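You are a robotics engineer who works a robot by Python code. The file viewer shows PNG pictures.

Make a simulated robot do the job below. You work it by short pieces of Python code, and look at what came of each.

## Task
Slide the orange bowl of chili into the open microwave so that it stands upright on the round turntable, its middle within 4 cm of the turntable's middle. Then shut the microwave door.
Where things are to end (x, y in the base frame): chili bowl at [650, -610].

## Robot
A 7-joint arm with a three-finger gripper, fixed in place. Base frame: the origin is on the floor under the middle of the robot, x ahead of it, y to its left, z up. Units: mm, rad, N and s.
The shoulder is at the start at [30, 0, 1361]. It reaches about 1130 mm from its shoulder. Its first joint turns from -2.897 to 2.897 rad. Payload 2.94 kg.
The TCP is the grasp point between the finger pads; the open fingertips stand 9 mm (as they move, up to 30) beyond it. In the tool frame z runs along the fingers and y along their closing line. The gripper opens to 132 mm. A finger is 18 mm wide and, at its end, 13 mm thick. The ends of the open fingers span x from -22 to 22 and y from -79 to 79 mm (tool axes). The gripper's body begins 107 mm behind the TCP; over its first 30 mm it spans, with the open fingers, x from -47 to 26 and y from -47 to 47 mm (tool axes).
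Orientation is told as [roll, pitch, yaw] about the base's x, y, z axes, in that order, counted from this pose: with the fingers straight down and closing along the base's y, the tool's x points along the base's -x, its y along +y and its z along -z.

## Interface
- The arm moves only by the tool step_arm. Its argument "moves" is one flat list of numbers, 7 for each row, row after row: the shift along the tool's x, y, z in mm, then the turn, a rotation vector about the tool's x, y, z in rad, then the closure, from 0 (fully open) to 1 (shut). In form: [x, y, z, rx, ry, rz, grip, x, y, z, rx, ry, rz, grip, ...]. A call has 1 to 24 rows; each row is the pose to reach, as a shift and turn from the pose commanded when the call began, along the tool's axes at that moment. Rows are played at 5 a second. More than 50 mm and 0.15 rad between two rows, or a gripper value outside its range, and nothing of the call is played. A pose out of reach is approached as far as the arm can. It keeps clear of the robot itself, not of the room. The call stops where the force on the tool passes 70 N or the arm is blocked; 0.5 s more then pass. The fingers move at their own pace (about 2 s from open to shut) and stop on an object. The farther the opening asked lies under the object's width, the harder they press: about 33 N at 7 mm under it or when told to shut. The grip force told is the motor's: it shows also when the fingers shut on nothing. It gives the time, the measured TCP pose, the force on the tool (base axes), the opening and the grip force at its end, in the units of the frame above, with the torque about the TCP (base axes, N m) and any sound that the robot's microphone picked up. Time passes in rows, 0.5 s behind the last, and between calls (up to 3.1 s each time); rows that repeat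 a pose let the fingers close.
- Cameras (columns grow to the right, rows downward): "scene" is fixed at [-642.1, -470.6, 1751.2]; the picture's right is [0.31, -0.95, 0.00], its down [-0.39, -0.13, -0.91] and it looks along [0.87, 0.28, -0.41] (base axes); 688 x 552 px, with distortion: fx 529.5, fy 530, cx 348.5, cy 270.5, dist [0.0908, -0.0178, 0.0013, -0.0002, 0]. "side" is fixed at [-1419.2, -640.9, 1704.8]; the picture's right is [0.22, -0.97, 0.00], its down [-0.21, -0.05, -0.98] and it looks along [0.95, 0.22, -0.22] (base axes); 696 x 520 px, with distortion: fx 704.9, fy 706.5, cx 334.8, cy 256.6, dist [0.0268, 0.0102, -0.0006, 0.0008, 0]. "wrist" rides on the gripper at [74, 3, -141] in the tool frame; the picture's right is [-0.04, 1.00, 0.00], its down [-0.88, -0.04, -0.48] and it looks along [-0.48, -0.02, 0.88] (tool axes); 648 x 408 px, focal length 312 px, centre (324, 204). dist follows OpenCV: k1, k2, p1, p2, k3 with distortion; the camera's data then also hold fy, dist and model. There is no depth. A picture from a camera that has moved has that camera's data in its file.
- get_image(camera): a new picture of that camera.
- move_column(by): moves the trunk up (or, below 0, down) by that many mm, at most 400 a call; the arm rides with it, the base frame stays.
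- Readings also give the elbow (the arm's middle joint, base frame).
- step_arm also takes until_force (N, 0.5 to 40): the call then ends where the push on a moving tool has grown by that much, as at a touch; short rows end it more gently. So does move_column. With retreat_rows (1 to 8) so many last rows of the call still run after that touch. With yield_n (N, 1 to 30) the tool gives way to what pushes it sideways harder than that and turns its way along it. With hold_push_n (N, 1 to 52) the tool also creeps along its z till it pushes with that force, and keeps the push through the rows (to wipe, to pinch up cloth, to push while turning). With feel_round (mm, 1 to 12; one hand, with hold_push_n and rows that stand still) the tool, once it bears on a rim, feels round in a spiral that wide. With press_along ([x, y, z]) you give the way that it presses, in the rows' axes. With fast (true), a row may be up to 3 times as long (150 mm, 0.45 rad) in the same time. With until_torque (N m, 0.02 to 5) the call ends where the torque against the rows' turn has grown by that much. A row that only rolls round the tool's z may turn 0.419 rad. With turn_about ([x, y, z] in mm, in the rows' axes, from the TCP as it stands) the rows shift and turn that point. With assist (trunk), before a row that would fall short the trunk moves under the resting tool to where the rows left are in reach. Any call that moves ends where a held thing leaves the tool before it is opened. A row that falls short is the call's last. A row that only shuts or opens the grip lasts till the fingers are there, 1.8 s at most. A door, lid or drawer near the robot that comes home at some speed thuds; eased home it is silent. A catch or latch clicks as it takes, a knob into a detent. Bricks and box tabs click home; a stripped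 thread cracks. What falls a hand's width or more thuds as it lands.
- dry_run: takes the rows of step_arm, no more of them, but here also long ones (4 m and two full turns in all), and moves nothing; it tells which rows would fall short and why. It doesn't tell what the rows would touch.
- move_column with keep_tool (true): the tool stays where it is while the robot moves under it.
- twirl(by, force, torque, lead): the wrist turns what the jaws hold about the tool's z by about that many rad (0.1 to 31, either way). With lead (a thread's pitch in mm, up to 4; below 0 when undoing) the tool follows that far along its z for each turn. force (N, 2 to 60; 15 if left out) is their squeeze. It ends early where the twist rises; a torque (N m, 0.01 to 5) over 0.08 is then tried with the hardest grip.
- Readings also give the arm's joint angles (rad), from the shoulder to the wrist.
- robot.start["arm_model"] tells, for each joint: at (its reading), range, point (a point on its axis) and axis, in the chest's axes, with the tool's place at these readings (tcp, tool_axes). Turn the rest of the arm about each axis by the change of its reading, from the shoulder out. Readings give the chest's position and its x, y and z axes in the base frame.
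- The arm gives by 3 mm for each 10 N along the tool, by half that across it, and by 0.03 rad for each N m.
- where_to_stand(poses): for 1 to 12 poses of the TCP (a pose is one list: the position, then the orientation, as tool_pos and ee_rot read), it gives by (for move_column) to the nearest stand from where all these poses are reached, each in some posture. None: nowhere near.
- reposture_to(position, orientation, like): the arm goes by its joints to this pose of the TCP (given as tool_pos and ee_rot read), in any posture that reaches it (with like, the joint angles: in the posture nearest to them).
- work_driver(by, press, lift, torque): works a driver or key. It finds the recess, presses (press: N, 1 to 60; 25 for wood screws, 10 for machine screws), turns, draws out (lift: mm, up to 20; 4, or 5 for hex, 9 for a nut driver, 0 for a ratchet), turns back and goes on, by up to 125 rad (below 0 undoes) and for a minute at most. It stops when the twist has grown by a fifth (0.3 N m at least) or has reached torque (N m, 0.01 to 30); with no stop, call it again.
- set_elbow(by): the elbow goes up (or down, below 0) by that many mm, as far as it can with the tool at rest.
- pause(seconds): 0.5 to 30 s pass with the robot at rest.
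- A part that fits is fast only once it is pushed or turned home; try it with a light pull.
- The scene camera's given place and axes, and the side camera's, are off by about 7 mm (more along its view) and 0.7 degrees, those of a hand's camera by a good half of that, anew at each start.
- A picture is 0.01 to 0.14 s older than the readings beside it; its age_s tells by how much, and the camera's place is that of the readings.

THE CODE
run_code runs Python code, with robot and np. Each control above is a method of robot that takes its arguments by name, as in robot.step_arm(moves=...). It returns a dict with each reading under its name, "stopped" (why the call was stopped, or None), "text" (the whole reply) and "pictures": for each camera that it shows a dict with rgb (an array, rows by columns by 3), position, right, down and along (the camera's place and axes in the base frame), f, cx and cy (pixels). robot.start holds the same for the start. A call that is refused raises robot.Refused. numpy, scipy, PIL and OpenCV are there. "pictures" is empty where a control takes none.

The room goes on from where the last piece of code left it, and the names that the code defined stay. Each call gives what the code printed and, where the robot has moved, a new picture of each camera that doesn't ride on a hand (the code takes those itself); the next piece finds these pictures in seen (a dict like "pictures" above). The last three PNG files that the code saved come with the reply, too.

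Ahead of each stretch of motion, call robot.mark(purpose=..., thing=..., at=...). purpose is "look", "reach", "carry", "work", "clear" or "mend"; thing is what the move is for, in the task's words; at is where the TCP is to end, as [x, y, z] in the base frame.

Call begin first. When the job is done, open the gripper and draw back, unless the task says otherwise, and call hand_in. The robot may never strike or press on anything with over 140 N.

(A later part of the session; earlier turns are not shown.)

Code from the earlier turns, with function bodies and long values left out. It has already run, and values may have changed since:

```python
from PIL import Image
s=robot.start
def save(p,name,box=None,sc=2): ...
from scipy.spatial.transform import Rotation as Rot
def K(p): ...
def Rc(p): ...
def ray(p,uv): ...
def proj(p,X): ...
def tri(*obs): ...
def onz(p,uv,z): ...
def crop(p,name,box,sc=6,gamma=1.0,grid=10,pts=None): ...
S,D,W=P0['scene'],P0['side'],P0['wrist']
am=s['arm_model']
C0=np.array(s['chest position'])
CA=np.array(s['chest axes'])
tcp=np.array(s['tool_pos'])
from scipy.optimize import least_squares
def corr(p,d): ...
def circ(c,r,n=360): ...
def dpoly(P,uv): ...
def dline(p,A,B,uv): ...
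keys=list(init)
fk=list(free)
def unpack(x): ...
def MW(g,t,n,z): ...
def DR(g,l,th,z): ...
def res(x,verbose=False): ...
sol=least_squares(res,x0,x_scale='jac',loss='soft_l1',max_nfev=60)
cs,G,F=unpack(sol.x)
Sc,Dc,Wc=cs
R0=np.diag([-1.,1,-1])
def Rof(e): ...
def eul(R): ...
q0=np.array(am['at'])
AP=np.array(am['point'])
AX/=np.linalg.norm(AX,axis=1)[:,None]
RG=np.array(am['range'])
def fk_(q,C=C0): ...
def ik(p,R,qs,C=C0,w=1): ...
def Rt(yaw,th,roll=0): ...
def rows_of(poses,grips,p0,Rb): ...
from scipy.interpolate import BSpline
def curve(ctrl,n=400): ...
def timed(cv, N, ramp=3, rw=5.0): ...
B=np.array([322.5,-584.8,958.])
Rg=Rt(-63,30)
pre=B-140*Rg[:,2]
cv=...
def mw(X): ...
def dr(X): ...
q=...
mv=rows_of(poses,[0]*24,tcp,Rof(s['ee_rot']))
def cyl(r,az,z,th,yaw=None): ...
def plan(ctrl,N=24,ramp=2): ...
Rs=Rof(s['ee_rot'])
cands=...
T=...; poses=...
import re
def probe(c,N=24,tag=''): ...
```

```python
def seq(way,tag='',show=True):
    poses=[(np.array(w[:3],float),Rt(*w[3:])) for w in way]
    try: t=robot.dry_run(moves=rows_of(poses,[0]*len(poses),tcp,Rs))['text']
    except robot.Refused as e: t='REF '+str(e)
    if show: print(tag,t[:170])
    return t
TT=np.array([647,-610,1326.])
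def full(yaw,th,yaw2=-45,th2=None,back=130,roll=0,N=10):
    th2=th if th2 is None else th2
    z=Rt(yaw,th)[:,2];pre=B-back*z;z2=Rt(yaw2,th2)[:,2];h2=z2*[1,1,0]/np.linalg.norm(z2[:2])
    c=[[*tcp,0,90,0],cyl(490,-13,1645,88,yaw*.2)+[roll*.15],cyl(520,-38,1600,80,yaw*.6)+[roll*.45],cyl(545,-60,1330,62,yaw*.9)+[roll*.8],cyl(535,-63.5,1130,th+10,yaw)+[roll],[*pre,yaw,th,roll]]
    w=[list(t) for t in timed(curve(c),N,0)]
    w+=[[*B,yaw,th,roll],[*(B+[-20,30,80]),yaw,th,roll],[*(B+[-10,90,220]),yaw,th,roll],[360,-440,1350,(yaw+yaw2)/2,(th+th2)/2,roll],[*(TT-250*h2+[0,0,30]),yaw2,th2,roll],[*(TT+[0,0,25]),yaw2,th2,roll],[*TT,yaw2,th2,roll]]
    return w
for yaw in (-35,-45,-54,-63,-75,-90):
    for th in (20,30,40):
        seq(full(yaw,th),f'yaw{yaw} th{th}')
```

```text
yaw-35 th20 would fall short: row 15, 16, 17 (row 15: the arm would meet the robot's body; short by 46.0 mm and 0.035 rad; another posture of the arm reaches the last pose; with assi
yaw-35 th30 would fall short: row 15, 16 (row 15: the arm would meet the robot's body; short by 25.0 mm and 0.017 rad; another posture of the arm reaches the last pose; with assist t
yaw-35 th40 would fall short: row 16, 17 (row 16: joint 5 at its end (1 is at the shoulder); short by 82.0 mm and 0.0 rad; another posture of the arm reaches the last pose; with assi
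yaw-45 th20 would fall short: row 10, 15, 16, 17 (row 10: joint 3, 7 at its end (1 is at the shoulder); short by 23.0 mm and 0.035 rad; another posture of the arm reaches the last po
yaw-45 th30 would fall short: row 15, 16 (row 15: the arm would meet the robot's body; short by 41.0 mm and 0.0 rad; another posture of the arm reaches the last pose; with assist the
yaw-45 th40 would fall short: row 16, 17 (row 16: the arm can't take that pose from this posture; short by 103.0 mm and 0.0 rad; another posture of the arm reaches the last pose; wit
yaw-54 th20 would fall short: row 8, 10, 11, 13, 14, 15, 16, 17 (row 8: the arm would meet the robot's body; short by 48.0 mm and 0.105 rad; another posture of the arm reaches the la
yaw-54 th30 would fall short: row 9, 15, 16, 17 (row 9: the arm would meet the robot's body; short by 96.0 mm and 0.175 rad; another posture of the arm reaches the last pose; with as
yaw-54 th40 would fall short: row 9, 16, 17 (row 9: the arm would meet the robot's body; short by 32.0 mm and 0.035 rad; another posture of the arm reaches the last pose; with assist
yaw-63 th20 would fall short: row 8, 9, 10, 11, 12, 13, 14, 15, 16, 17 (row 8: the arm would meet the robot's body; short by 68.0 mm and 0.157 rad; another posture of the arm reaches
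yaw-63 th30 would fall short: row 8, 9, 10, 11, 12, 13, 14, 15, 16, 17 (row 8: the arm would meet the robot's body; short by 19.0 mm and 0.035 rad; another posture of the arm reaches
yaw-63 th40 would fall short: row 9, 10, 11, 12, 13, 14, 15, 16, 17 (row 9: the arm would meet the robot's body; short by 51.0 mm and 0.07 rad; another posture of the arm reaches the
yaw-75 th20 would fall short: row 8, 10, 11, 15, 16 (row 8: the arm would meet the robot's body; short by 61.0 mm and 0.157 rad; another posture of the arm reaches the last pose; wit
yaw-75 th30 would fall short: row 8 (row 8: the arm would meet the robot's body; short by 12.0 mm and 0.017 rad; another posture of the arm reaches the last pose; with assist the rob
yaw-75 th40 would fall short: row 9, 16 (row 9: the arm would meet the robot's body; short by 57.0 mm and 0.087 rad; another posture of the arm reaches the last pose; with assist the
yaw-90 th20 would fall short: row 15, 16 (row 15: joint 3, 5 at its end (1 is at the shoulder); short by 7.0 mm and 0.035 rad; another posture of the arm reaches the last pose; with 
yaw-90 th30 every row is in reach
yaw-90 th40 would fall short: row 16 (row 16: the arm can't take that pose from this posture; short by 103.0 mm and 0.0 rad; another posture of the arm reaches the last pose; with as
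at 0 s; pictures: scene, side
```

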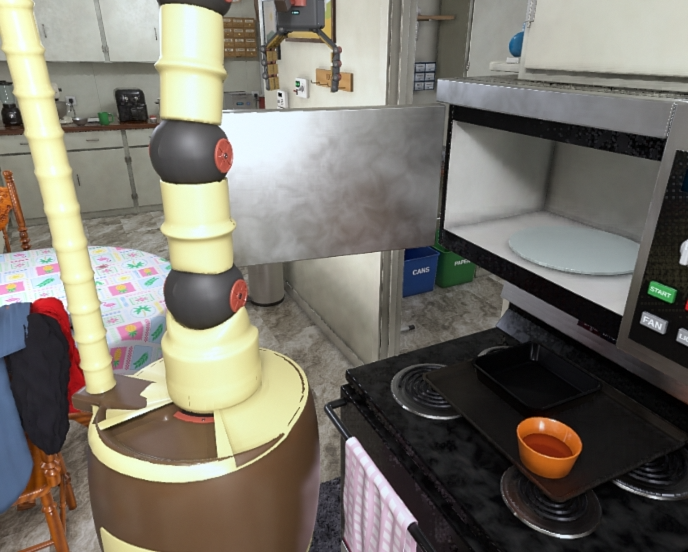

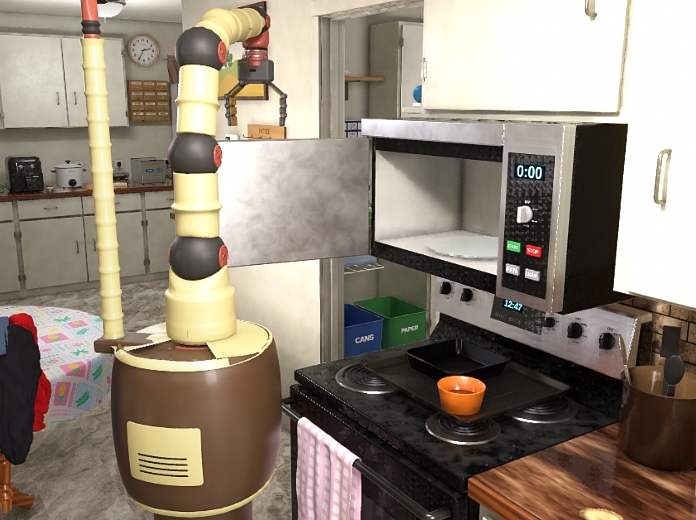

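```python
from scipy.spatial.transform import Slerp
def jac(q,C=C0):
    p,R,J=fk_(q,C);Rr=np.eye(3);cols=[]
    for i in range(7):
        a=CA.T@(Rr@AX[i]);cols.append(np.r_[np.cross(a,p-J[i])/1000,a]);Rr=Rr@Rot.from_rotvec(AX[i]*(q[i]-q0[i])).as_matrix()
    return p,R,J,np.array(cols).T
def simik(poses,q,p0,R0_,C=C0,step=12,kn=0.0,qr=None):
    out=[];q=q.copy();qr=q0 if qr is None else qr
    for p1,R1 in poses:
        n=int(max(np.linalg.norm(p1-p0)/step,np.linalg.norm(Rot.from_matrix(R1@R0_.T).as_rotvec())/.04))+1
        sl=Slerp([0,1],Rot.from_matrix([R0_,R1]))
        for k in range(1,n+1):
            pt=p0+(p1-p0)*k/n;Rtg=sl(k/n).as_matrix()
            for it in range(3):
                p,R,J,Jm=jac(q,C);e=np.r_[(pt-p)/1000,Rot.from_matrix(Rtg@R.T).as_rotvec()]
                Ji=Jm.T@np.linalg.inv(Jm@Jm.T+1e-5*np.eye(6));dq=Ji@e+kn*(np.eye(7)-Ji@Jm)@(qr-q)
                q=np.clip(q+dq,RG[:,0],RG[:,1])
        p,R,J=fk_(q,C);out.append((q.copy(),np.linalg.norm(p-p1),J));p0,R0_=p1,R1
    return out
def showsim(way,**k):
    poses=[(np.array(w[:3],float),Rt(*w[3:])) for w in way]
    for w,(q,e,J) in zip(way,simik(poses,q0,tcp,Rs,**k)): print(np.round(w),np.round(q*57.3),round(e),'elbow',np.round(J[3]),'wrist mw',np.round(mw(J[5])))
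def full2(yaw,th,yaw2,th2=None,back=130,roll=0,N=10):
    th2=th if th2 is None else th2
    z=Rt(yaw,th)[:,2];pre=B-back*z;z2=Rt(yaw2,th2)[:,2];h2=z2*[1,1,0]/np.linalg.norm(z2[:2])
    c=[[*tcp,0,90,0],cyl(490,-13,1645,88,yaw*.15)+[roll*.15],cyl(520,-42,1600,80,yaw*.45)+[roll*.45],cyl(550,-66,1330,62,yaw*.8)+[roll*.8],[*(pre+[-5,10,110]),yaw,th+10,roll],[*pre,yaw,th,roll]]
    w=[list(t) for t in timed(curve(c),N,0)]
    ent=TT-280*h2+[0,0,30]
    w+=[[*B,yaw,th,roll],[*(B+[-20,25,80]),yaw,th,roll],[*(B+[-15,75,220]),(3*yaw+yaw2)/4,th,roll],[*(ent+[-40,0,-20]),yaw2,th2,roll],[*(ent+50*h2),yaw2,th2,roll],[*(TT+[0,0,25]),yaw2,th2,roll],[*TT,yaw2,th2,roll]]
    return w
for yaw,yaw2 in ((-45,-30),(-45,-22),(-40,-25),(-35,-25),(-35,-20),(-30,-30)):
    for th in (25,30):
        seq(full2(yaw,th,yaw2),f'yaw{yaw} {yaw2} th{th}')
showsim(full2(-40,30,-25))
print();showsim(full(-63,30))
```

```text
yaw-45 -30 th25 every row is in reach
yaw-45 -30 th30 every row is in reach
yaw-45 -22 th25 every row is in reach
yaw-45 -22 th30 every row is in reach
yaw-40 -25 th25 every row is in reach
yaw-40 -25 th30 every row is in reach
yaw-35 -25 th25 every row is in reach
yaw-35 -25 th30 every row is in reach
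yaw-35 -20 th25 every row is in reach
yaw-35 -20 th30 every row is in reach
yaw-30 -30 th25 every row is in reach
yaw-30 -30 th30 every row is in reach
[ 495.  -87. 1638.   -5.   88.    0.] [11.  1.  3. 78.  0. 96. -6.] 0 elbow [  90.  -11. 1806.] wrist mw [  14. -303. 1906.]
[ 472. -182. 1622.  -10.   85.    0.] [ 23.  -1.   4.  81.   1.  91. -13.] 0 elbow [  75.  -19. 1806.] wrist mw [ 104. -263. 1889.]
[ 436. -269. 1592.  -15.   81.    0.] [ 35.  -4.   6.  86.   3.  83. -21.] 0 elbow [  61.  -22. 1806.] wrist mw [ 198. -242. 1857.]
[ 393. -344. 1544.  -19.   77.    0.] [ 47.  -6.  10.  92.   6.  73. -29.] 0 elbow [  52.  -23. 1805.] wrist mw [ 287. -238. 1805.]
[ 349. -405. 1479.  -24.   72.    0.] [ 57.  -8.  14.  99.  11.  60. -37.] 0 elbow [  49.  -29. 1801.] wrist mw [ 365. -249. 1734.]
[ 307. -449. 1402.  -28.   66.    0.] [ 66.  -9.  20. 105.  20.  46. -50.] 0 elbow [  50.  -45. 1794.] wrist mw [ 429. -274. 1647.]
[ 271. -480. 1315.  -32.   58.    0.] [ 73. -10.  30. 110.  41.  32. -73.] 0 elbow [  53.  -77. 1777.] wrist mw [ 474. -310. 1543.]
[ 248. -496. 1220.  -36.   49.    0.] [  79.  -16.   56.  102.   78.   27. -112.] 0 elbow [  52. -111. 1722.] wrist mw [ 499. -351. 1423.]
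[ 236. -505. 1122.  -39.   39.    0.] [  83.  -22.   86.   86.  107.   34. -142.] 0 elbow [  46. -135. 1630.] wrist mw [ 508. -386. 1292.]
[ 236. -512. 1023.  -40.   30.    0.] [  86.   -5.   95.   72.  125.   49. -164.] 8 elbow [  46. -204. 1542.] wrist mw [ 515. -403. 1161.]
[ 322. -585.  958.  -40.   30.    0.] [  75.   18.   91.   51.  134.   44. -163.] 0 elbow [  98. -258. 1464.] wrist mw [ 502. -294. 1092.]
[ 302. -560. 1038.  -40.   30.    0.] [  77.    0.   92.   65.  130.   43. -160.] 0 elbow [  80. -217. 1536.] wrist mw [ 498. -326. 1172.]
[ 308. -510. 1178.  -36.   30.    0.] [  76.  -21.   82.   88.  119.   40. -148.] 0 elbow [  62. -130. 1644.] wrist mw [ 475. -356. 1312.]
[ 353. -492. 1336.  -25.   30.    0.] [  74.  -23.   59.   97.   92.   41. -123.] 0 elbow [  52.  -78. 1723.] wrist mw [ 473. -325. 1470.]
[ 439. -513. 1356.  -25.   30.    0.] [  64.  -16.   56.   89.   94.   34. -117.] 0 elbow [  80. -104. 1721.] wrist mw [ 428. -250. 1490.]
[ 647. -610. 1351.  -25.   30.    0.] [  52.   18.   39.   64.   86.   23. -100.] 0 elbow [ 203. -218. 1663.] wrist mw [ 348.  -34. 1485.]
[ 647. -610. 1326.  -25.   30.    0.] [  52.   18.   42.   63.   90.   23. -104.] 0 elbow [ 207. -223. 1649.] wrist mw [ 348.  -34. 1460.]

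[ 497.  -83. 1638.  -10.   88.    0.] [10.  1.  3. 78. -0. 96.  0.] 0 elbow [  92.  -11. 1805.] wrist mw [   9. -304. 1906.]
[ 480. -175. 1621.  -21.   85.    0.] [21. -1.  4. 81.  0. 91. -1.] 0 elbow [  79.  -19. 1806.] wrist mw [  90. -265. 1888.]
[ 450. -259. 1588.  -31.   81.    0.] [32. -4.  6. 86.  0. 82. -1.] 0 elbow [  63.  -21. 1806.] wrist mw [ 171. -245. 1852.]
[ 413. -330. 1535.  -39.   76.    0.] [41. -7. 10. 94.  0. 69. -2.] 0 elbow [  51.  -18. 1804.] wrist mw [ 243. -243. 1796.]
[ 376. -385. 1467.  -46.   71.    0.] [ 48. -10.  15. 102.   1.  54.  -3.] 0 elbow [  46.  -18. 1801.] wrist mw [ 301. -254. 1721.]
[ 340. -426. 1389.  -52.   65.    0.] [ 55. -12.  21. 109.   2.  36.  -4.] 0 elbow [  49.  -26. 1794.] wrist mw [ 343. -276. 1632.]
[ 310. -454. 1303.  -56.   58.    0.] [ 59. -12.  29. 116.   6.  14.  -9.] 0 elbow [  61.  -52. 1781.] wrist mw [ 370. -306. 1529.]
[ 287. -471. 1212.  -60.   49.    0.] [ 62. -36.  77.  96.  34.   3. -35.] 0 elbow [  51.  -40. 1684.] wrist mw [ 381. -340. 1414.]
[ 274. -479. 1118.  -62.   39.    0.] [ 64. -84.  95. 102.  51.   1. -52.] 250 elbow [ -32.  124. 1597.] wrist mw [ 357. -440. 1474.]
[ 271. -484. 1023.  -63.   30.    0.] [ 64. -84.  95.  95.  89.   1. -89.] 423 elbow [ -31.  125. 1597.] wrist mw [ 363. -429. 1521.]
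[ 322. -585.  958.  -63.   30.    0.] [  64.  -84.   95.   57.  164.    3. -172.] 965 elbow [ -31.  125. 1597.] wrist mw [ 349. -468. 1791.]
[ 302. -555. 1038.  -63.   30.    0.] [164. -84.  95.  34.  48. 115. 152.] 851 elbow [ 164.   38. 1597.] wrist mw [ 385. -743. 1918.]
[ 312. -495. 1178.  -63.   30.    0.] [ 164.  118.   95.   77. -164.  115. -172.] 696 elbow [  -9.  -11. 1092.] wrist mw [ -41. -510. 1193.]
[ 360. -440. 1350.  -54.   30.    0.] [ 164.  118.   95.   75. -164.  115. -172.] 734 elbow [  -9.  -11. 1092.] wrist mw [ -44. -509. 1178.]
[ 470. -433. 1356.  -45.   30.    0.] [ 164.  118.   95.   63. -164.  115. -172.] 789 elbow [  -9.  -11. 1092.] wrist mw [ -52. -504. 1093.]
[ 647. -610. 1351.  -45.   30.    0.] [ 164.  118.   95.   51. -164.  115. -172.] 1019 elbow [  -9.  -11. 1092.] wrist mw [ -43. -509. 1004.]
[ 647. -610. 1326.  -45.   30.    0.] [ 164.  118.   95.   49. -164.  115. -172.] 1010 elbow [  -9.  -11. 1092.] wrist mw [ -41. -510.  994.]
at 0 s; pictures: scene, side
```

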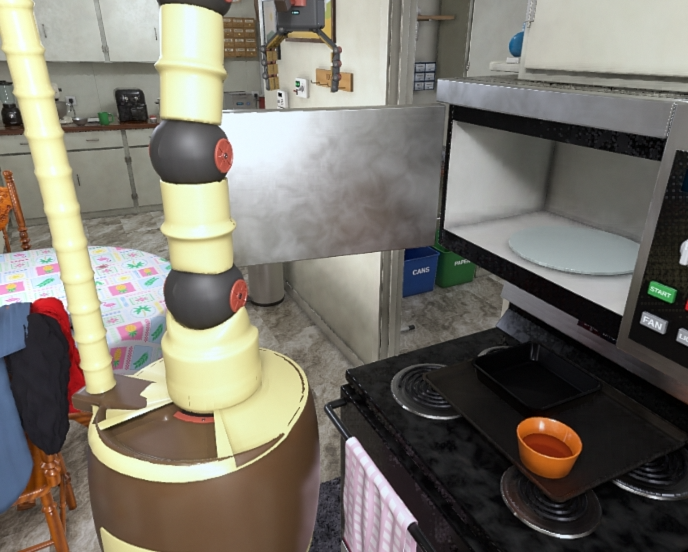

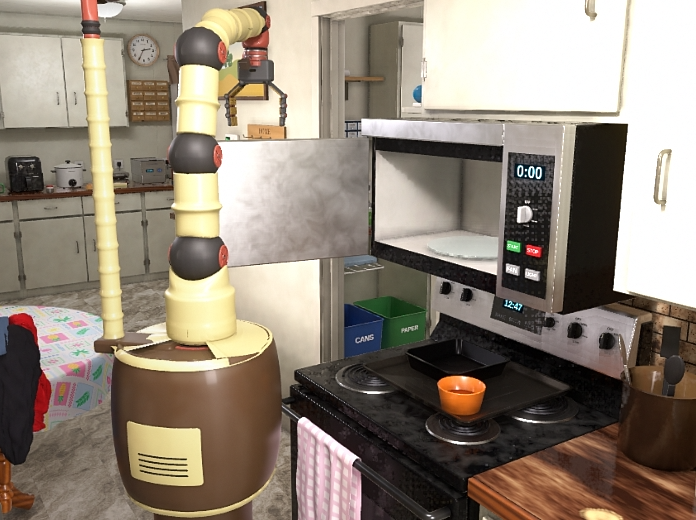

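```python
YAW,TH=-40,30
Rg=Rt(YAW,TH);pre=B-125*Rg[:,2]
c=[[*tcp,0,90],cyl(490,-14,1648,88,-6),cyl(520,-42,1600,80,-17),cyl(550,-66,1330,62,-30),[*(pre+[-5,10,110]),YAW+1,TH+10],[*pre,YAW,TH]]
T,poses=plan(c,24,2)
for (p,R),t in zip(poses,T):
    hand=np.array([p+R@v for v in ([22,79,9],[-22,79,9],[22,-79,9],[-22,-79,9],[-47,47,-107],[95,0,-150])])
    print(t,'door th',round(dr(hand)[:,1].max()),'zmin',round(hand[:,2].min()),'mw n',round(mw(hand)[:,1].max()))
mv=rows_of(poses,[0]*24,tcp,Rs)
t=robot.dry_run(moves=mv)['text'];print(t)
if t.startswith('every'):
    robot.mark(purpose='reach',thing='orange bowl of chili',at=[float(v) for v in B])
    r=robot.step_arm(moves=mv);print(r['text'])
    W1=robot.get_image(camera='wrist')['pictures']['wrist'];save(W1,'a.png',sc=2)
```

```text
[ 499.9   -3.3 1641.1   -0.7   89.8] door th 72 zmin 1632 mw n -280
[ 499.5  -33.4 1641.7   -2.1   89.2] door th 54 zmin 1632 mw n -260
[ 495.7  -78.4 1640.4   -4.2   88.2] door th 27 zmin 1631 mw n -232
[ 488.3 -122.8 1636.1   -6.3   87.1] door th -2 zmin 1626 mw n -207
[ 477.4 -166.1 1628.8   -8.4   85.8] door th -34 zmin 1618 mw n -186
[ 463.6 -207.8 1618.1  -10.5   84.3] door th -67 zmin 1607 mw n -168
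[ 447.3 -247.5 1603.9  -12.6   82.6] door th -102 zmin 1592 mw n -153
[ 429.1 -284.9 1586.2  -14.6   80.8] door th -136 zmin 1574 mw n -141
[ 409.6 -319.6 1564.7  -16.6   78.8] door th -171 zmin 1552 mw n -132
[ 389.4 -351.3 1539.5  -18.6   76.7] door th -204 zmin 1526 mw n -125
[ 368.9 -379.7 1511.   -20.5   74.5] door th -236 zmin 1496 mw n -121
[ 348.6 -405.  1479.5  -22.4   72. ] door th -267 zmin 1464 mw n -120
[ 328.9 -427.3 1445.3  -24.2   69.4] door th -295 zmin 1429 mw n -120
[ 310.3 -446.4 1408.9  -26.1   66.6] door th -320 zmin 1392 mw n -121
[ 293.  -462.7 1370.4  -28.    63.4] door th -343 zmin 1352 mw n -124
[ 277.7 -476.  1330.   -29.9   59.9] door th -363 zmin 1311 mw n -128
[ 264.7 -486.5 1287.9  -31.8   56.1] door th -379 zmin 1268 mw n -132
[ 254.4 -494.4 1244.6  -33.7   51.9] door th -392 zmin 1224 mw n -137
[ 246.8 -500.2 1200.4  -35.5   47.5] door th -402 zmin 1179 mw n -141
[ 241.7 -504.5 1155.7  -37.1   43. ] door th -408 zmin 1133 mw n -144
[ 239.  -508.1 1110.7  -38.4   38.6] door th -413 zmin 1088 mw n -146
[ 238.4 -511.5 1065.6  -39.4   34.2] door th -415 zmin 1042 mw n -146
[ 239.  -513.9 1035.5  -39.8   31.4] door th -416 zmin 1012 mw n -146
[ 239.6 -515.2 1020.5  -40.    30. ] door th -417 zmin 997 mw n -145
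every row is in reach
clock: 6.0
tool_pos: [238.5, -517.0, 1020.2]
ee_rot: [0.001, -1.046, -0.699]
force: [-0.5, -0.3, 0.4]
ft_torque: [0.03, -0.03, 0.0]
width: 132.2
finger_force: 0.0
joint angles: [1.491, -0.094, 1.679, 1.248, 2.178, 0.85, -2.85]
elbow: [47.9, -204.4, 1538.7]
joints allow a turn about the tool's z of: [6.109, -0.175]
trunk travel left (down, up): [-425.0, 115.0]
chest position: [0.3, -3.7, 1359.3]
chest axes: [[1.0, 0.0, -0.001], [0.0, 1.0, 0.002], [0.001, -0.002, 1.0]]
at 6 s; pictures: scene, side, a.png
```

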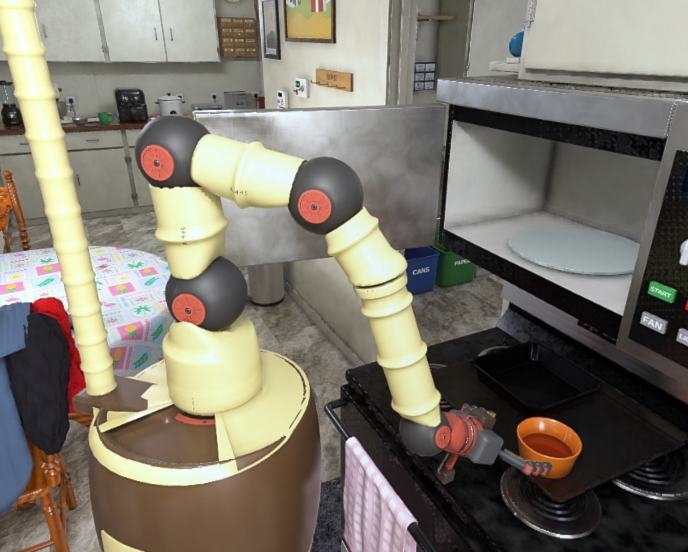

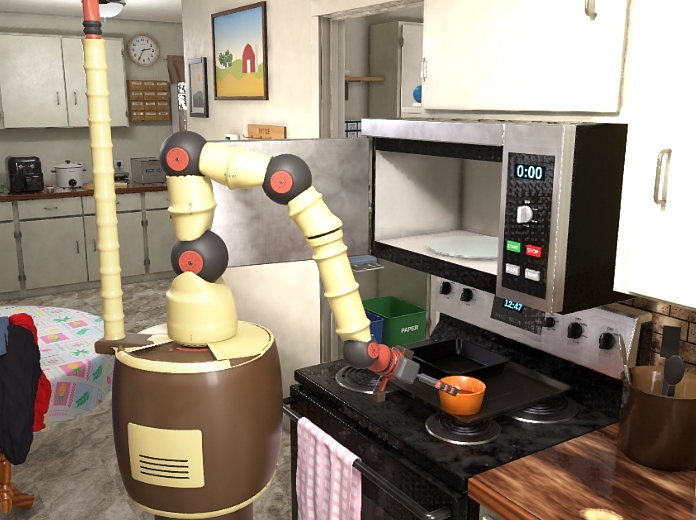

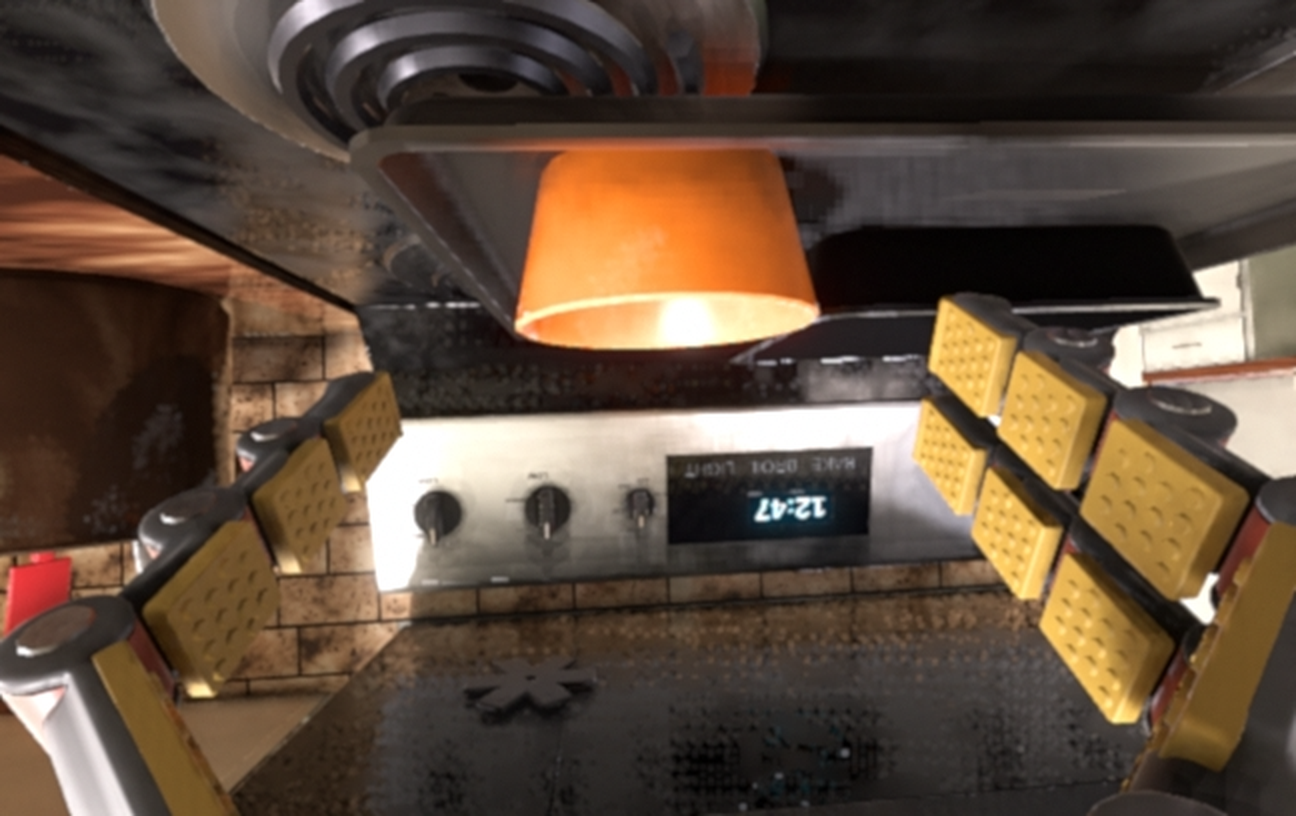

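```python
r1=r;S1,D1=seen['scene'],seen['side']
p1=np.array(r1['tool_pos']);R1=Rof(r1['ee_rot'])
print({k:v for k,v in W1.items() if k!='rgb'})
for Wx,p,R in((W,tcp,Rs),(W1,p1,R1)): print(R.T@(Wx['position']-p), np.round(Rc(Wx)@R,4).tolist())
fp=[p1+R1@np.array(v) for v in ([9,-66,9],[-9,-66,9],[22,66,9],[4,66,9],[-4,66,9],[-22,66,9])]
print(proj(W1,fp))
crop(W1,'a.png',(240,50,430,190),7,1.0,10,pts=np.vstack([circ((G['bx'],G['by'],G['bz']),G['br'],36),circ((G['bx'],G['by'],G['bz0']),G['br0'],36)]))
a=Image.fromarray(W1['rgb']);
crop(W1,'l.png',(150,170,220,260),8,1.0,10,pts=fp);crop(W1,'r.png',(445,135,525,265),8,1.0,10,pts=fp)
im=Image.new('RGB',(1210,1040));im.paste(Image.open('l.png'),(0,0));im.paste(Image.open('r.png'),(570,0));im.save('b.png')
crop(S1,'c.png',(390,390,600,510),6,0.6,10,pts=proj and [p1+R1@np.array(v) for v in ([0,-72.5,9],[74,3,-141],[0,0,-268])])
```

```text
{'position': array([ 118.4, -412.4, 1026.6]), 'right': array([0.7, 0.8, 0. ]), 'down': array([-0., -0.,  1.]), 'along': array([ 0.8, -0.7, -0. ]), 'f': 311.9, 'cx': 324.0, 'cy': 204.0, 'age_s': 0.039}
[  76.5    3.2 -140.7] [[-0.0441, 0.999, -0.0006], [-0.8785, -0.0391, -0.4762], [-0.4758, -0.0205, 0.8793]]
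[  74.2    2.9 -141. ] [[-0.0422, 0.9991, 0.0003], [-0.8784, -0.037, -0.4765], [-0.4761, -0.0204, 0.8792]]
[[198.6 181.9]
 [206.2 211.5]
 [454.9 148. ]
 [449.5 181. ]
 [447.3 194.5]
 [442.7 223. ]]
at 6 s; pictures: r.png, b.png, c.png
```

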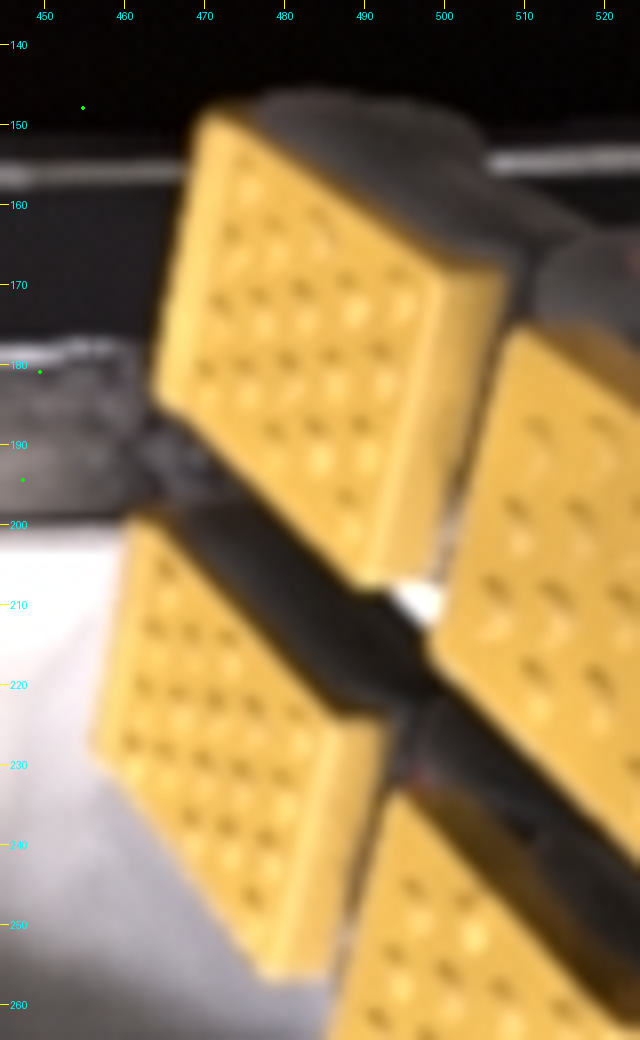

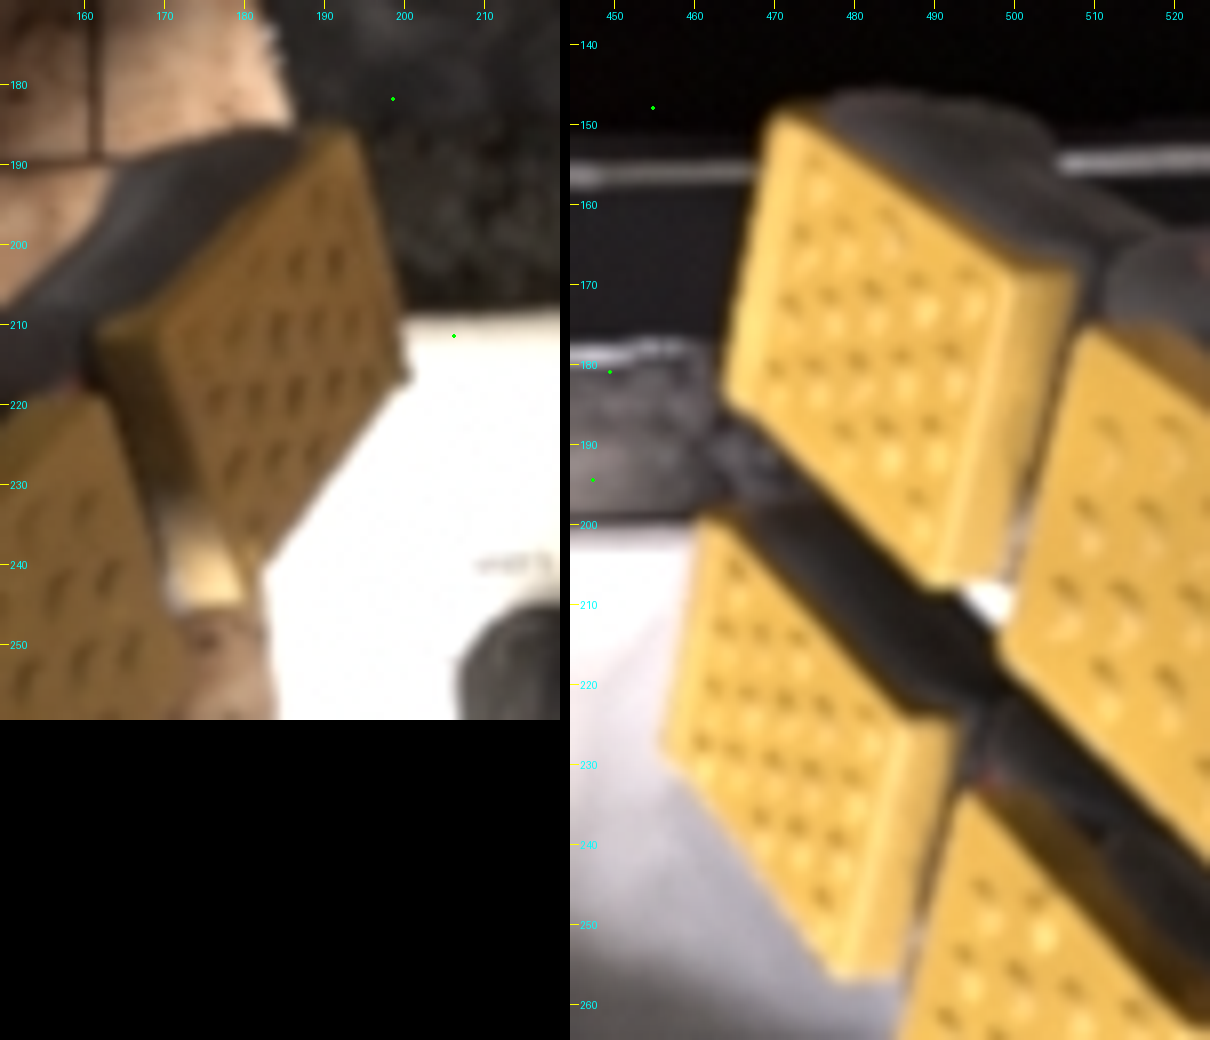

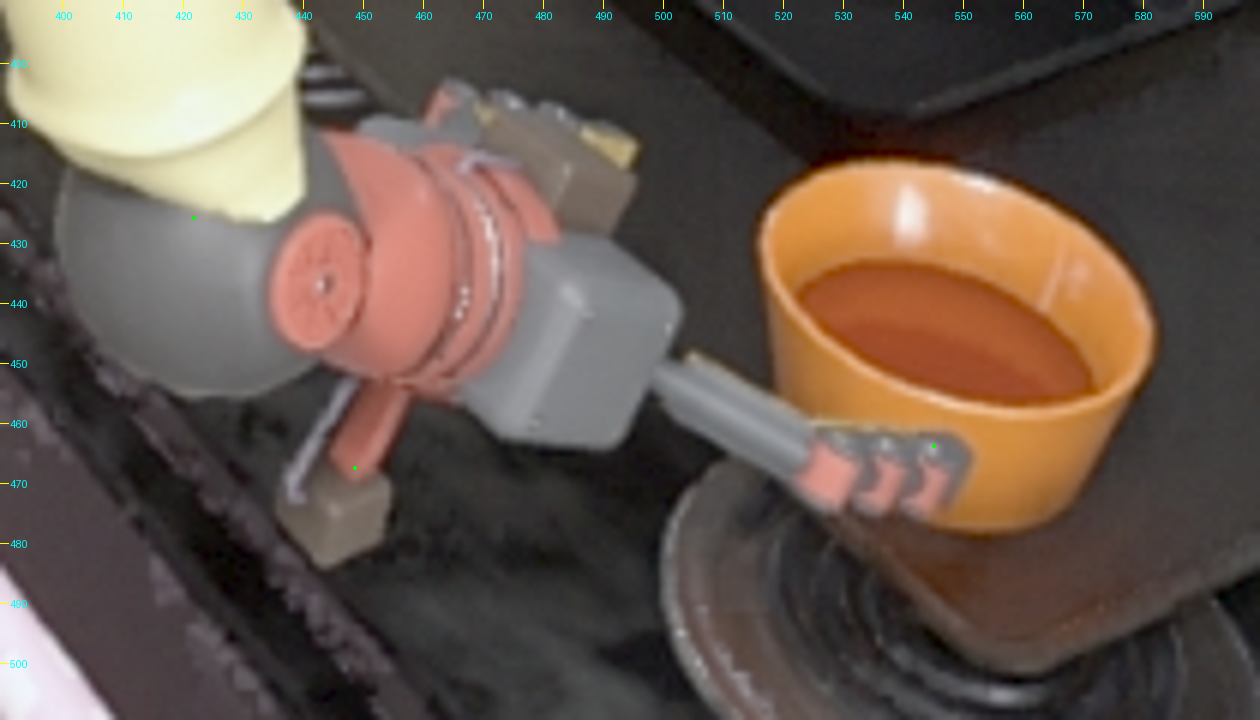

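```python
crop(W1,'a.png',(160,40,430,190),5,0.8,10,pts=np.vstack([circ((G['bx'],G['by'],G['bz']),G['br'],36),circ((G['bx'],G['by'],G['bz0']),G['br0'],36)]))
crop(D1,'b.png',(335,325,505,425),7,0.7,10)
crop(S1,'c.png',(130,90,380,340),5,0.8,10)
```

```text
at 6 s; pictures: a.png, b.png, c.png
```

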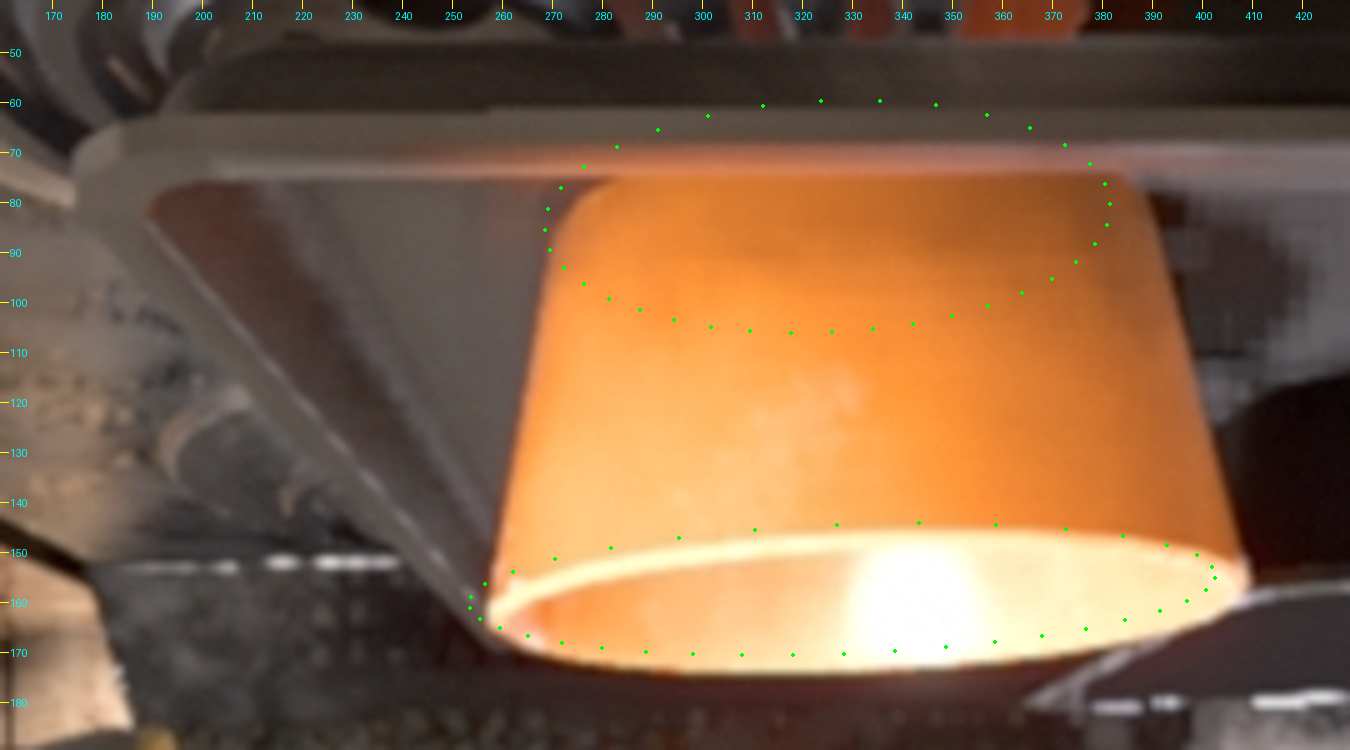

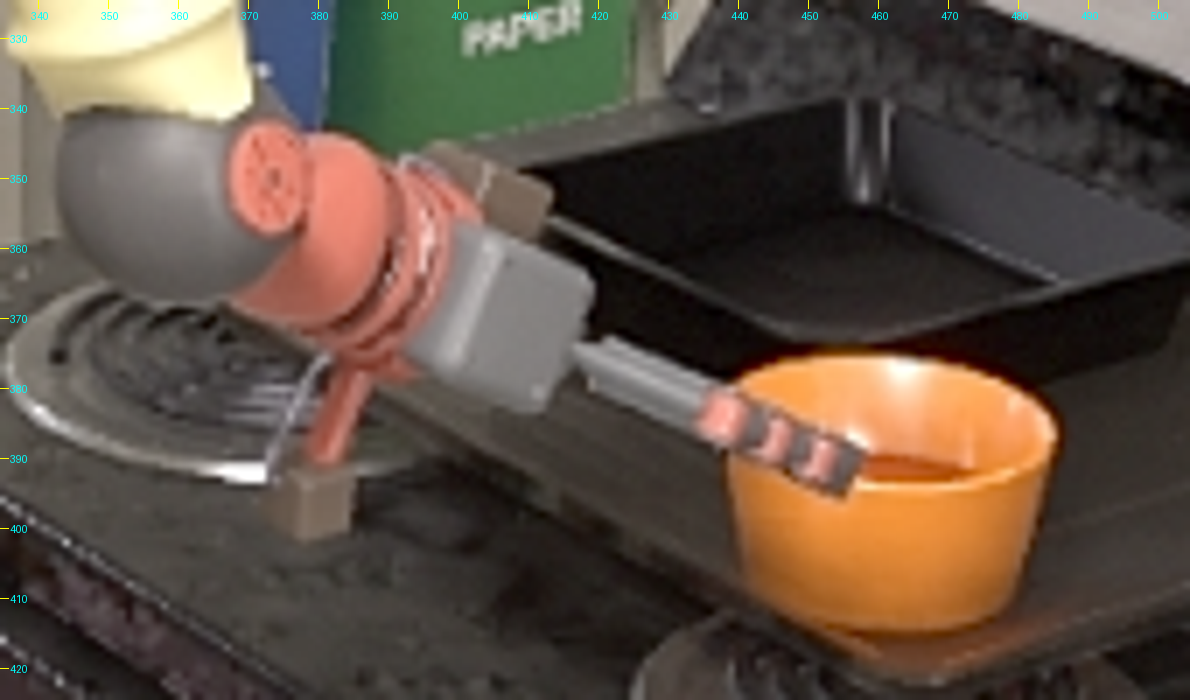

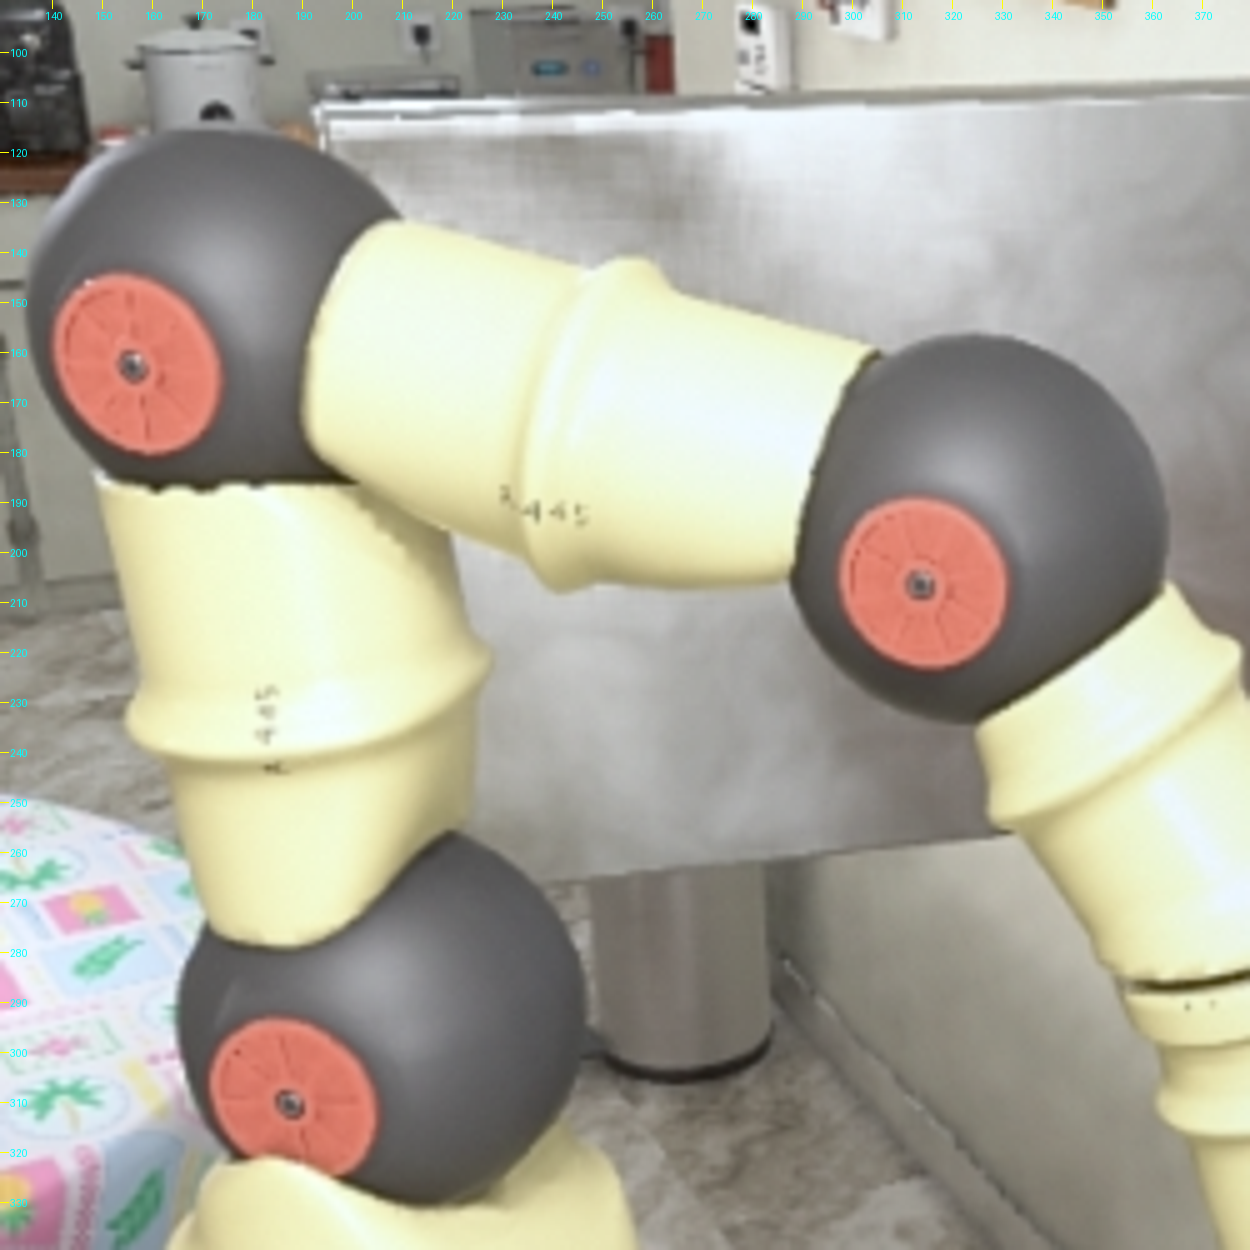

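```python
def wcorr(p,R,d):
    q=dict(p);Rw=Rc(p)@R@Rot.from_rotvec(d[3:]).as_matrix().T@R.T
    q['position']=np.array(p['position'])+R@d[:3];q['right'],q['down'],q['along']=Rw;return q
ex=dict(zfar=5,znear=-15,hw=9,off=13,z2f=-20,z2n=-40,z3f=-45,z3n=-65,dl=570);ek=list(ex)
q1=np.array(r1['joint angles']);C1=np.array(r1['chest position'])
xs=np.r_[sol.x,np.zeros(6),[ex[k] for k in ek]];n0=len(sol.x)
xs[12:18]=0
def unpack2(x):
    he=x[n0:n0+6];e=dict(zip(ek,x[n0+6:]));return he,e,wcorr(W1,R1,he)
def unpack(x):
    he=x[n0:n0+6]
    cs=[corr(S,x[0:6]),corr(D,x[6:12]),corr(wcorr(W,Rs,he),x[12:18]*.4)]
    g=dict(zip(keys,x[18:18+len(keys)]));F=dict(zip(fk,x[18+len(keys):n0].reshape(-1,3)));return cs,g,F
def res2(x,verbose=False):
    r=list(res(x));(s_,d_,w_),g,F=unpack(x);he,e,w1=unpack2(x);L=[]
    def add(n,v): r.extend(np.ravel(v));L.append((n,np.round(np.ravel(v),1)))
    add('he',np.r_[he[:3]/4,he[3:]/.005]*.7)
    T_=lambda v:p1+R1@np.array(v)
    h,o=e['hw'],e['off']
    for v,uv in [((h,-66,e['zfar']),(194,185.5)),((-h,-66,e['zfar']),(201,217)),((h,-66,e['znear']),(169,209.5)),((-h,-66,e['znear']),(180.5,244)),
        ((o+h,66,e['zfar']),(469.5,148.5)),((o-h,66,e['zfar']),(463.5,184)),((o+h,66,e['znear']),(499,168.5)),((o-h,66,e['znear']),(490,207.5)),
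        ((-o+h,66,e['zfar']),(461,199.5)),((-o-h,66,e['zfar']),(455.5,228)),((-o+h,66,e['znear']),(486,224.5)),((-o-h,66,e['znear']),(478,257)),
        ((h,-66,e['z3f']),(122.5,261)),((-h,-66,e['z3f']),(140,298.5)),((h,-66,e['z3n']),(82.5,302.5)),((-h,-66,e['z3n']),(107.5,346)),
        ((o+h,66,e['z3f']),(561,209)),((o-h,66,e['z3f']),(540,256)),((-o+h,66,e['z3f']),(536,276)),((-o-h,66,e['z3f']),(520.5,313))]:
        add('pad',(proj(w1,T_(v))[0]-uv)*.7)
    Pp=proj(w1,circ((g['bx'],g['by'],g['bz']),g['br']))
    add('rim',[dpoly(Pp,u) for u in [(256.7,162),(409.3,155.5),(315,174.3),(280,171.7),(380,167.5),(350,145.5),(300,148.3),(390,147.7),(270,154.5)]])
    Pp=proj(w1,circ((g['bx'],g['by'],g['bz0']),g['br0']))
    add('base',[.5*dpoly(Pp,u) for u in [(270,87),(389.5,81)]])
    add('trayfr',.3*(proj(w1,F['tray_fr'])[0]-(175,72)))
    add('tip',.5*(proj(d_,T_([0,-72.5,e['zfar']]))[0]-(456.5,392)));add('tip',.5*(proj(s_,T_([0,-72.5,e['zfar']]))[0]-(550,468)))
    add('dl',proj(s_,DR(g,e['dl'],0,g['dz1']))[0]-(194,112.5))
    if verbose:
        for l in L: print(*l,end='; ')
    return np.array(r)
sol2=least_squares(res2,xs,x_scale='jac',loss='soft_l1',max_nfev=60)
res(sol2.x,True);print();res2(sol2.x,True)
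cs,G,F=unpack(sol2.x);HE,E,W1c=unpack2(sol2.x);Sc,Dc,Wc=cs
print();print({k:round(float(v),3 if k in('yaw','da') else 1) for k,v in {**G,**E}.items()});print(F)
print(np.round(sol2.x[:18].reshape(3,6)*[1,1,1,1000,1000,1000],1),HE*[1,1,1,1000,1000,1000])
print('bowl rim in tool',R1.T@(np.array([G['bx'],G['by'],G['bz']])-p1))
```

```text
prior [ 0.4  0.4 -0.7  0.  -0.5  0.1]; prior [ 0.4 -1.1 -0.3  0.4 -0.2 -0.1]; prior [ 0.3 -0.  -0.5  0.3 -2.5 -0.3]; c2 [-2.   0.7]; c3 [ 0.7 -0.1]; c2 [-1.7  0.2]; c3 [0.4 0.4]; c4 [ 0.8 -0.4]; j2 [-0.  -0.2]; j3 [ 0.1 -0.2]; j2 [-0.3 -0.1]; j3 [-0.5  0.1]; tip [1.  0.2]; tip [-0.   0.8]; bl [-0.   0.3]; bl [0.2 0.2]; tl [ 0.1 -0.3]; tl [-0.3 -0.2]; bbl [-0.1  0. ]; bbl [ 0.  -0.5]; top [0.3 0. ]; top [0. 0.]; topl [-0.3 -0.3]; topl [-0.   0.3]; ptl [-0.  -0.3]; ptl [0.5 0.4]; pbl [-0.4 -0.4]; pbl [0.6 0.4]; pob [-0.6  0.2]; pob [0.4 1.9]; dh [ 0.1 -0.5]; dh [-0.3  0. ]; dht [ 0.3 -0.9]; dht [-0.4 -0.3]; fl [0.1]; fl [-0.1]; fl [-0.4  0.5]; ce [-0.3]; ce [-0.]; bo [4.8 4.8]; bo [-0.5  2. ]; bo [-1.1 -0.5]; dt [ 0.8 -0.6]; dt [ 0.3 -0.3]; dt [-0.4 -0.5  2.1]; dto [-0.7  1.3 -2.4  2.2]; db [ 0.6 -0. ]; db [ 0.3 -0.3]; db [ 0.3 -2.5]; tt [ 0.1 -0.2  0.   0.8  0.1 -0.3 -0.9  0.3  0.2]; tt [-0.1 -0.3  0.3  0.4  0.5]; tt [-0.2 -0.   0.4 -0.1 -0.1  0.3 -0.5]; bowl [ 0.6  0.5  1.1  0.2  0.3 -0.   0.1 -0.4]; bowl [0.  0.1 0.3 0.5 0.2 0.4]; bowl [-0.6  0.1  0.2  0.2 -0.4  0.4]; bowl0 [ 0.1  0.1 -0.2 -0.2]; bowl0 [-0.   0.1  0.6]; bowl0 [-0.  -0.9]; start [-0.  0.]; start [ 0. -0.]; fan [ 0.1 -0.1]; fan [-0.1  0.1]; tray_fl [-0.   0.7]; tray_fl [-0.   0.5]; tray_fl [0.1 0.4]; pan_bl [-0.5 -0.2]; pan_bl [0.3 0.3]; pan_bl [-0.2  0. ]; stove_fl [-0.1  0.2]; stove_fl [-0.4 -0.4]; stove_fl [-0.5  0.1]; handle [-0.3  0. ]; handle [-0.2  0.1]; tray_fr [-0.2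 -0.2]; tray_fr [ 0.3 -2.8]; stove_bl [ 0.2 -0.6]; stove_bl [-0.2  1.3]; trayz [ 0.8 -0.2]; 
he [-1.2 -0.5  1.7 -0.7  2.  -0.1]; pad [-1.4 -0.7]; pad [-0.7 -1.2]; pad [-0.   0.2]; pad [-0.6  0.1]; pad [ 1.2 -0.4]; pad [ 1.  -1.2]; pad [ 0.  -0.3]; pad [-0.  -0.2]; pad [ 0.8 -1.6]; pad [ 0.9 -0.9]; pad [ 0.  -0.3]; pad [ 0.3 -0.2]; pad [ 0.4 -0.4]; pad [0.1 1.4]; pad [1.2 0.4]; pad [0.1 0.4]; pad [-3.2  0.3]; pad [-0.   0.6]; pad [-2.1  0.6]; pad [-0.3  1. ]; rim [-0.4 -0.5  0.7 -0.  -0.8 -0.1  0.2  0.1 -0.1]; base [0.3 0.2]; trayfr [-0.5 -0.3]; tip [-0.7 -0.4]; tip [-1.  -0.3]; dl [0.  0.5]; 
{'ox': 712.1, 'oy': -288.8, 'yaw': -0.786, 'zf': 1274.7, 'zt': 1554.9, 'dep': 350.8, 'ztop': 1645.6, 'zb': 1226.5, 'fn': -23.5, 'tl': -41.3, 'zl': 1596.5, 'tx': 645.6, 'ty': -607.2, 'tz': 1286.4, 'tr': 150.8, 'bx': 324.9, 'by': -584.0, 'bz': 982.9, 'br': 61.9, 'bz0': 920.1, 'br0': 48.8, 'cap': 58.9, 'pt0': 568.8, 'pz0': 1256.9, 'pz1': 1580.1, 'pt': 551.7, 'hx': 680.6, 'hy': -272.5, 'da': 2.172, 'dth': 36.4, 'dz1': 1591.1, 'dz0': 1236.8, 'zfar': 6.7, 'znear': -18.8, 'hw': 8.6, 'off': 12.6, 'z2f': -488.0, 'z2n': -733.9, 'z3f': -52.1, 'z3n': -70.2, 'dl': 571.6}
{'start': array([ 250.2, -694.1, 1365.9]), 'fan': array([ 252.1, -694.2, 1310. ]), 'tray_fl': array([ 513.6, -290.3,  939.9]), 'pan_bl': array([ 700.3, -558.8,  929.3]), 'stove_fl': array([524.4, -78.6, 901.7]), 'handle': array([452.9, -45.7, 825.2]), 'tray_fr': array([ 205.3, -604.9,  938.3]), 'stove_bl': array([ 900.9, -450.3,  902.4])}
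[[  3.6   4.2  -6.6   0.6  -6.5   1.3]
 [  4.4 -10.7  -3.3   5.   -2.   -1.3]
 [  1.7  -0.2  -3.    1.8 -17.6  -2.1]] [-6.7 -3.1  9.4 -4.9 14.  -0.8]
bowl rim in tool [-22.4   4.2 113.2]
at 6 s; pictures: none, as the robot has not moved
```

```python
def here(r): return np.array(r['tool_pos']),Rof(r['ee_rot'])
def wpic():
    w=robot.get_image(camera='wrist')['pictures']['wrist'];return w
Bc=np.array([G['bx'],G['by'],963.])
goal=Bc-5*R1[:,2]+0.7*R1[:,1]
d=R1.T@(goal-p1);print(goal,d)
zs=[10,28,50,70,d[2]-35];fr=[.3,.65,.9,1,1]
mv=[]
for z,f in zip(zs,fr): mv+=[d[0]*f,d[1]*f,z,0,0,0,0]
mv=[float(v) for v in mv]
t=robot.dry_run(moves=mv+[float(v) for v in d]+[0,0,0,0])['text'];print(t)
if t.startswith('every'):
    robot.mark(purpose='reach',thing='orange bowl of chili',at=[float(v) for v in goal])
    r2=robot.step_arm(moves=mv);print(r2['text'])
    p2,R2=here(r2);W2=wpic();W2c=wcorr(W2,R2,HE)
    crop(W2c,'a.png',(130,40,530,300),3,0.9,20,pts=np.vstack([circ((G['bx'],G['by'],G['bz']),G['br'],36),circ((G['bx'],G['by'],G['bz0']),G['br0'],36)]))
    print('to go',R2.T@(goal-p2))
```

```text
[ 322.  -580.7  965.5] [ -5.2   4.9 118.2]
every row is in reach
clock: 7.7
tool_pos: [298.5, -558.8, 983.0]
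ee_rot: [0.001, -1.045, -0.698]
force: [-0.5, 0.3, 0.7]
ft_torque: [0.01, 0.01, 0.0]
width: 132.2
finger_force: 0.1
joint angles: [1.356, 0.124, 1.662, 1.007, 2.3, 0.792, -2.845]
elbow: [77.6, -231.3, 1492.3]
joints allow a turn about the tool's z of: [6.109, -0.175]
trunk travel left (down, up): [-423.0, 117.0]
chest position: [0.8, -4.1, 1359.3]
chest axes: [[1.0, 0.0, -0.0014], [0.0, 1.0, 0.0024], [0.0014, -0.0024, 1.0]]
to go [-1.  -1.7 36.5]
at 8 s; pictures: scene, side, a.png
```

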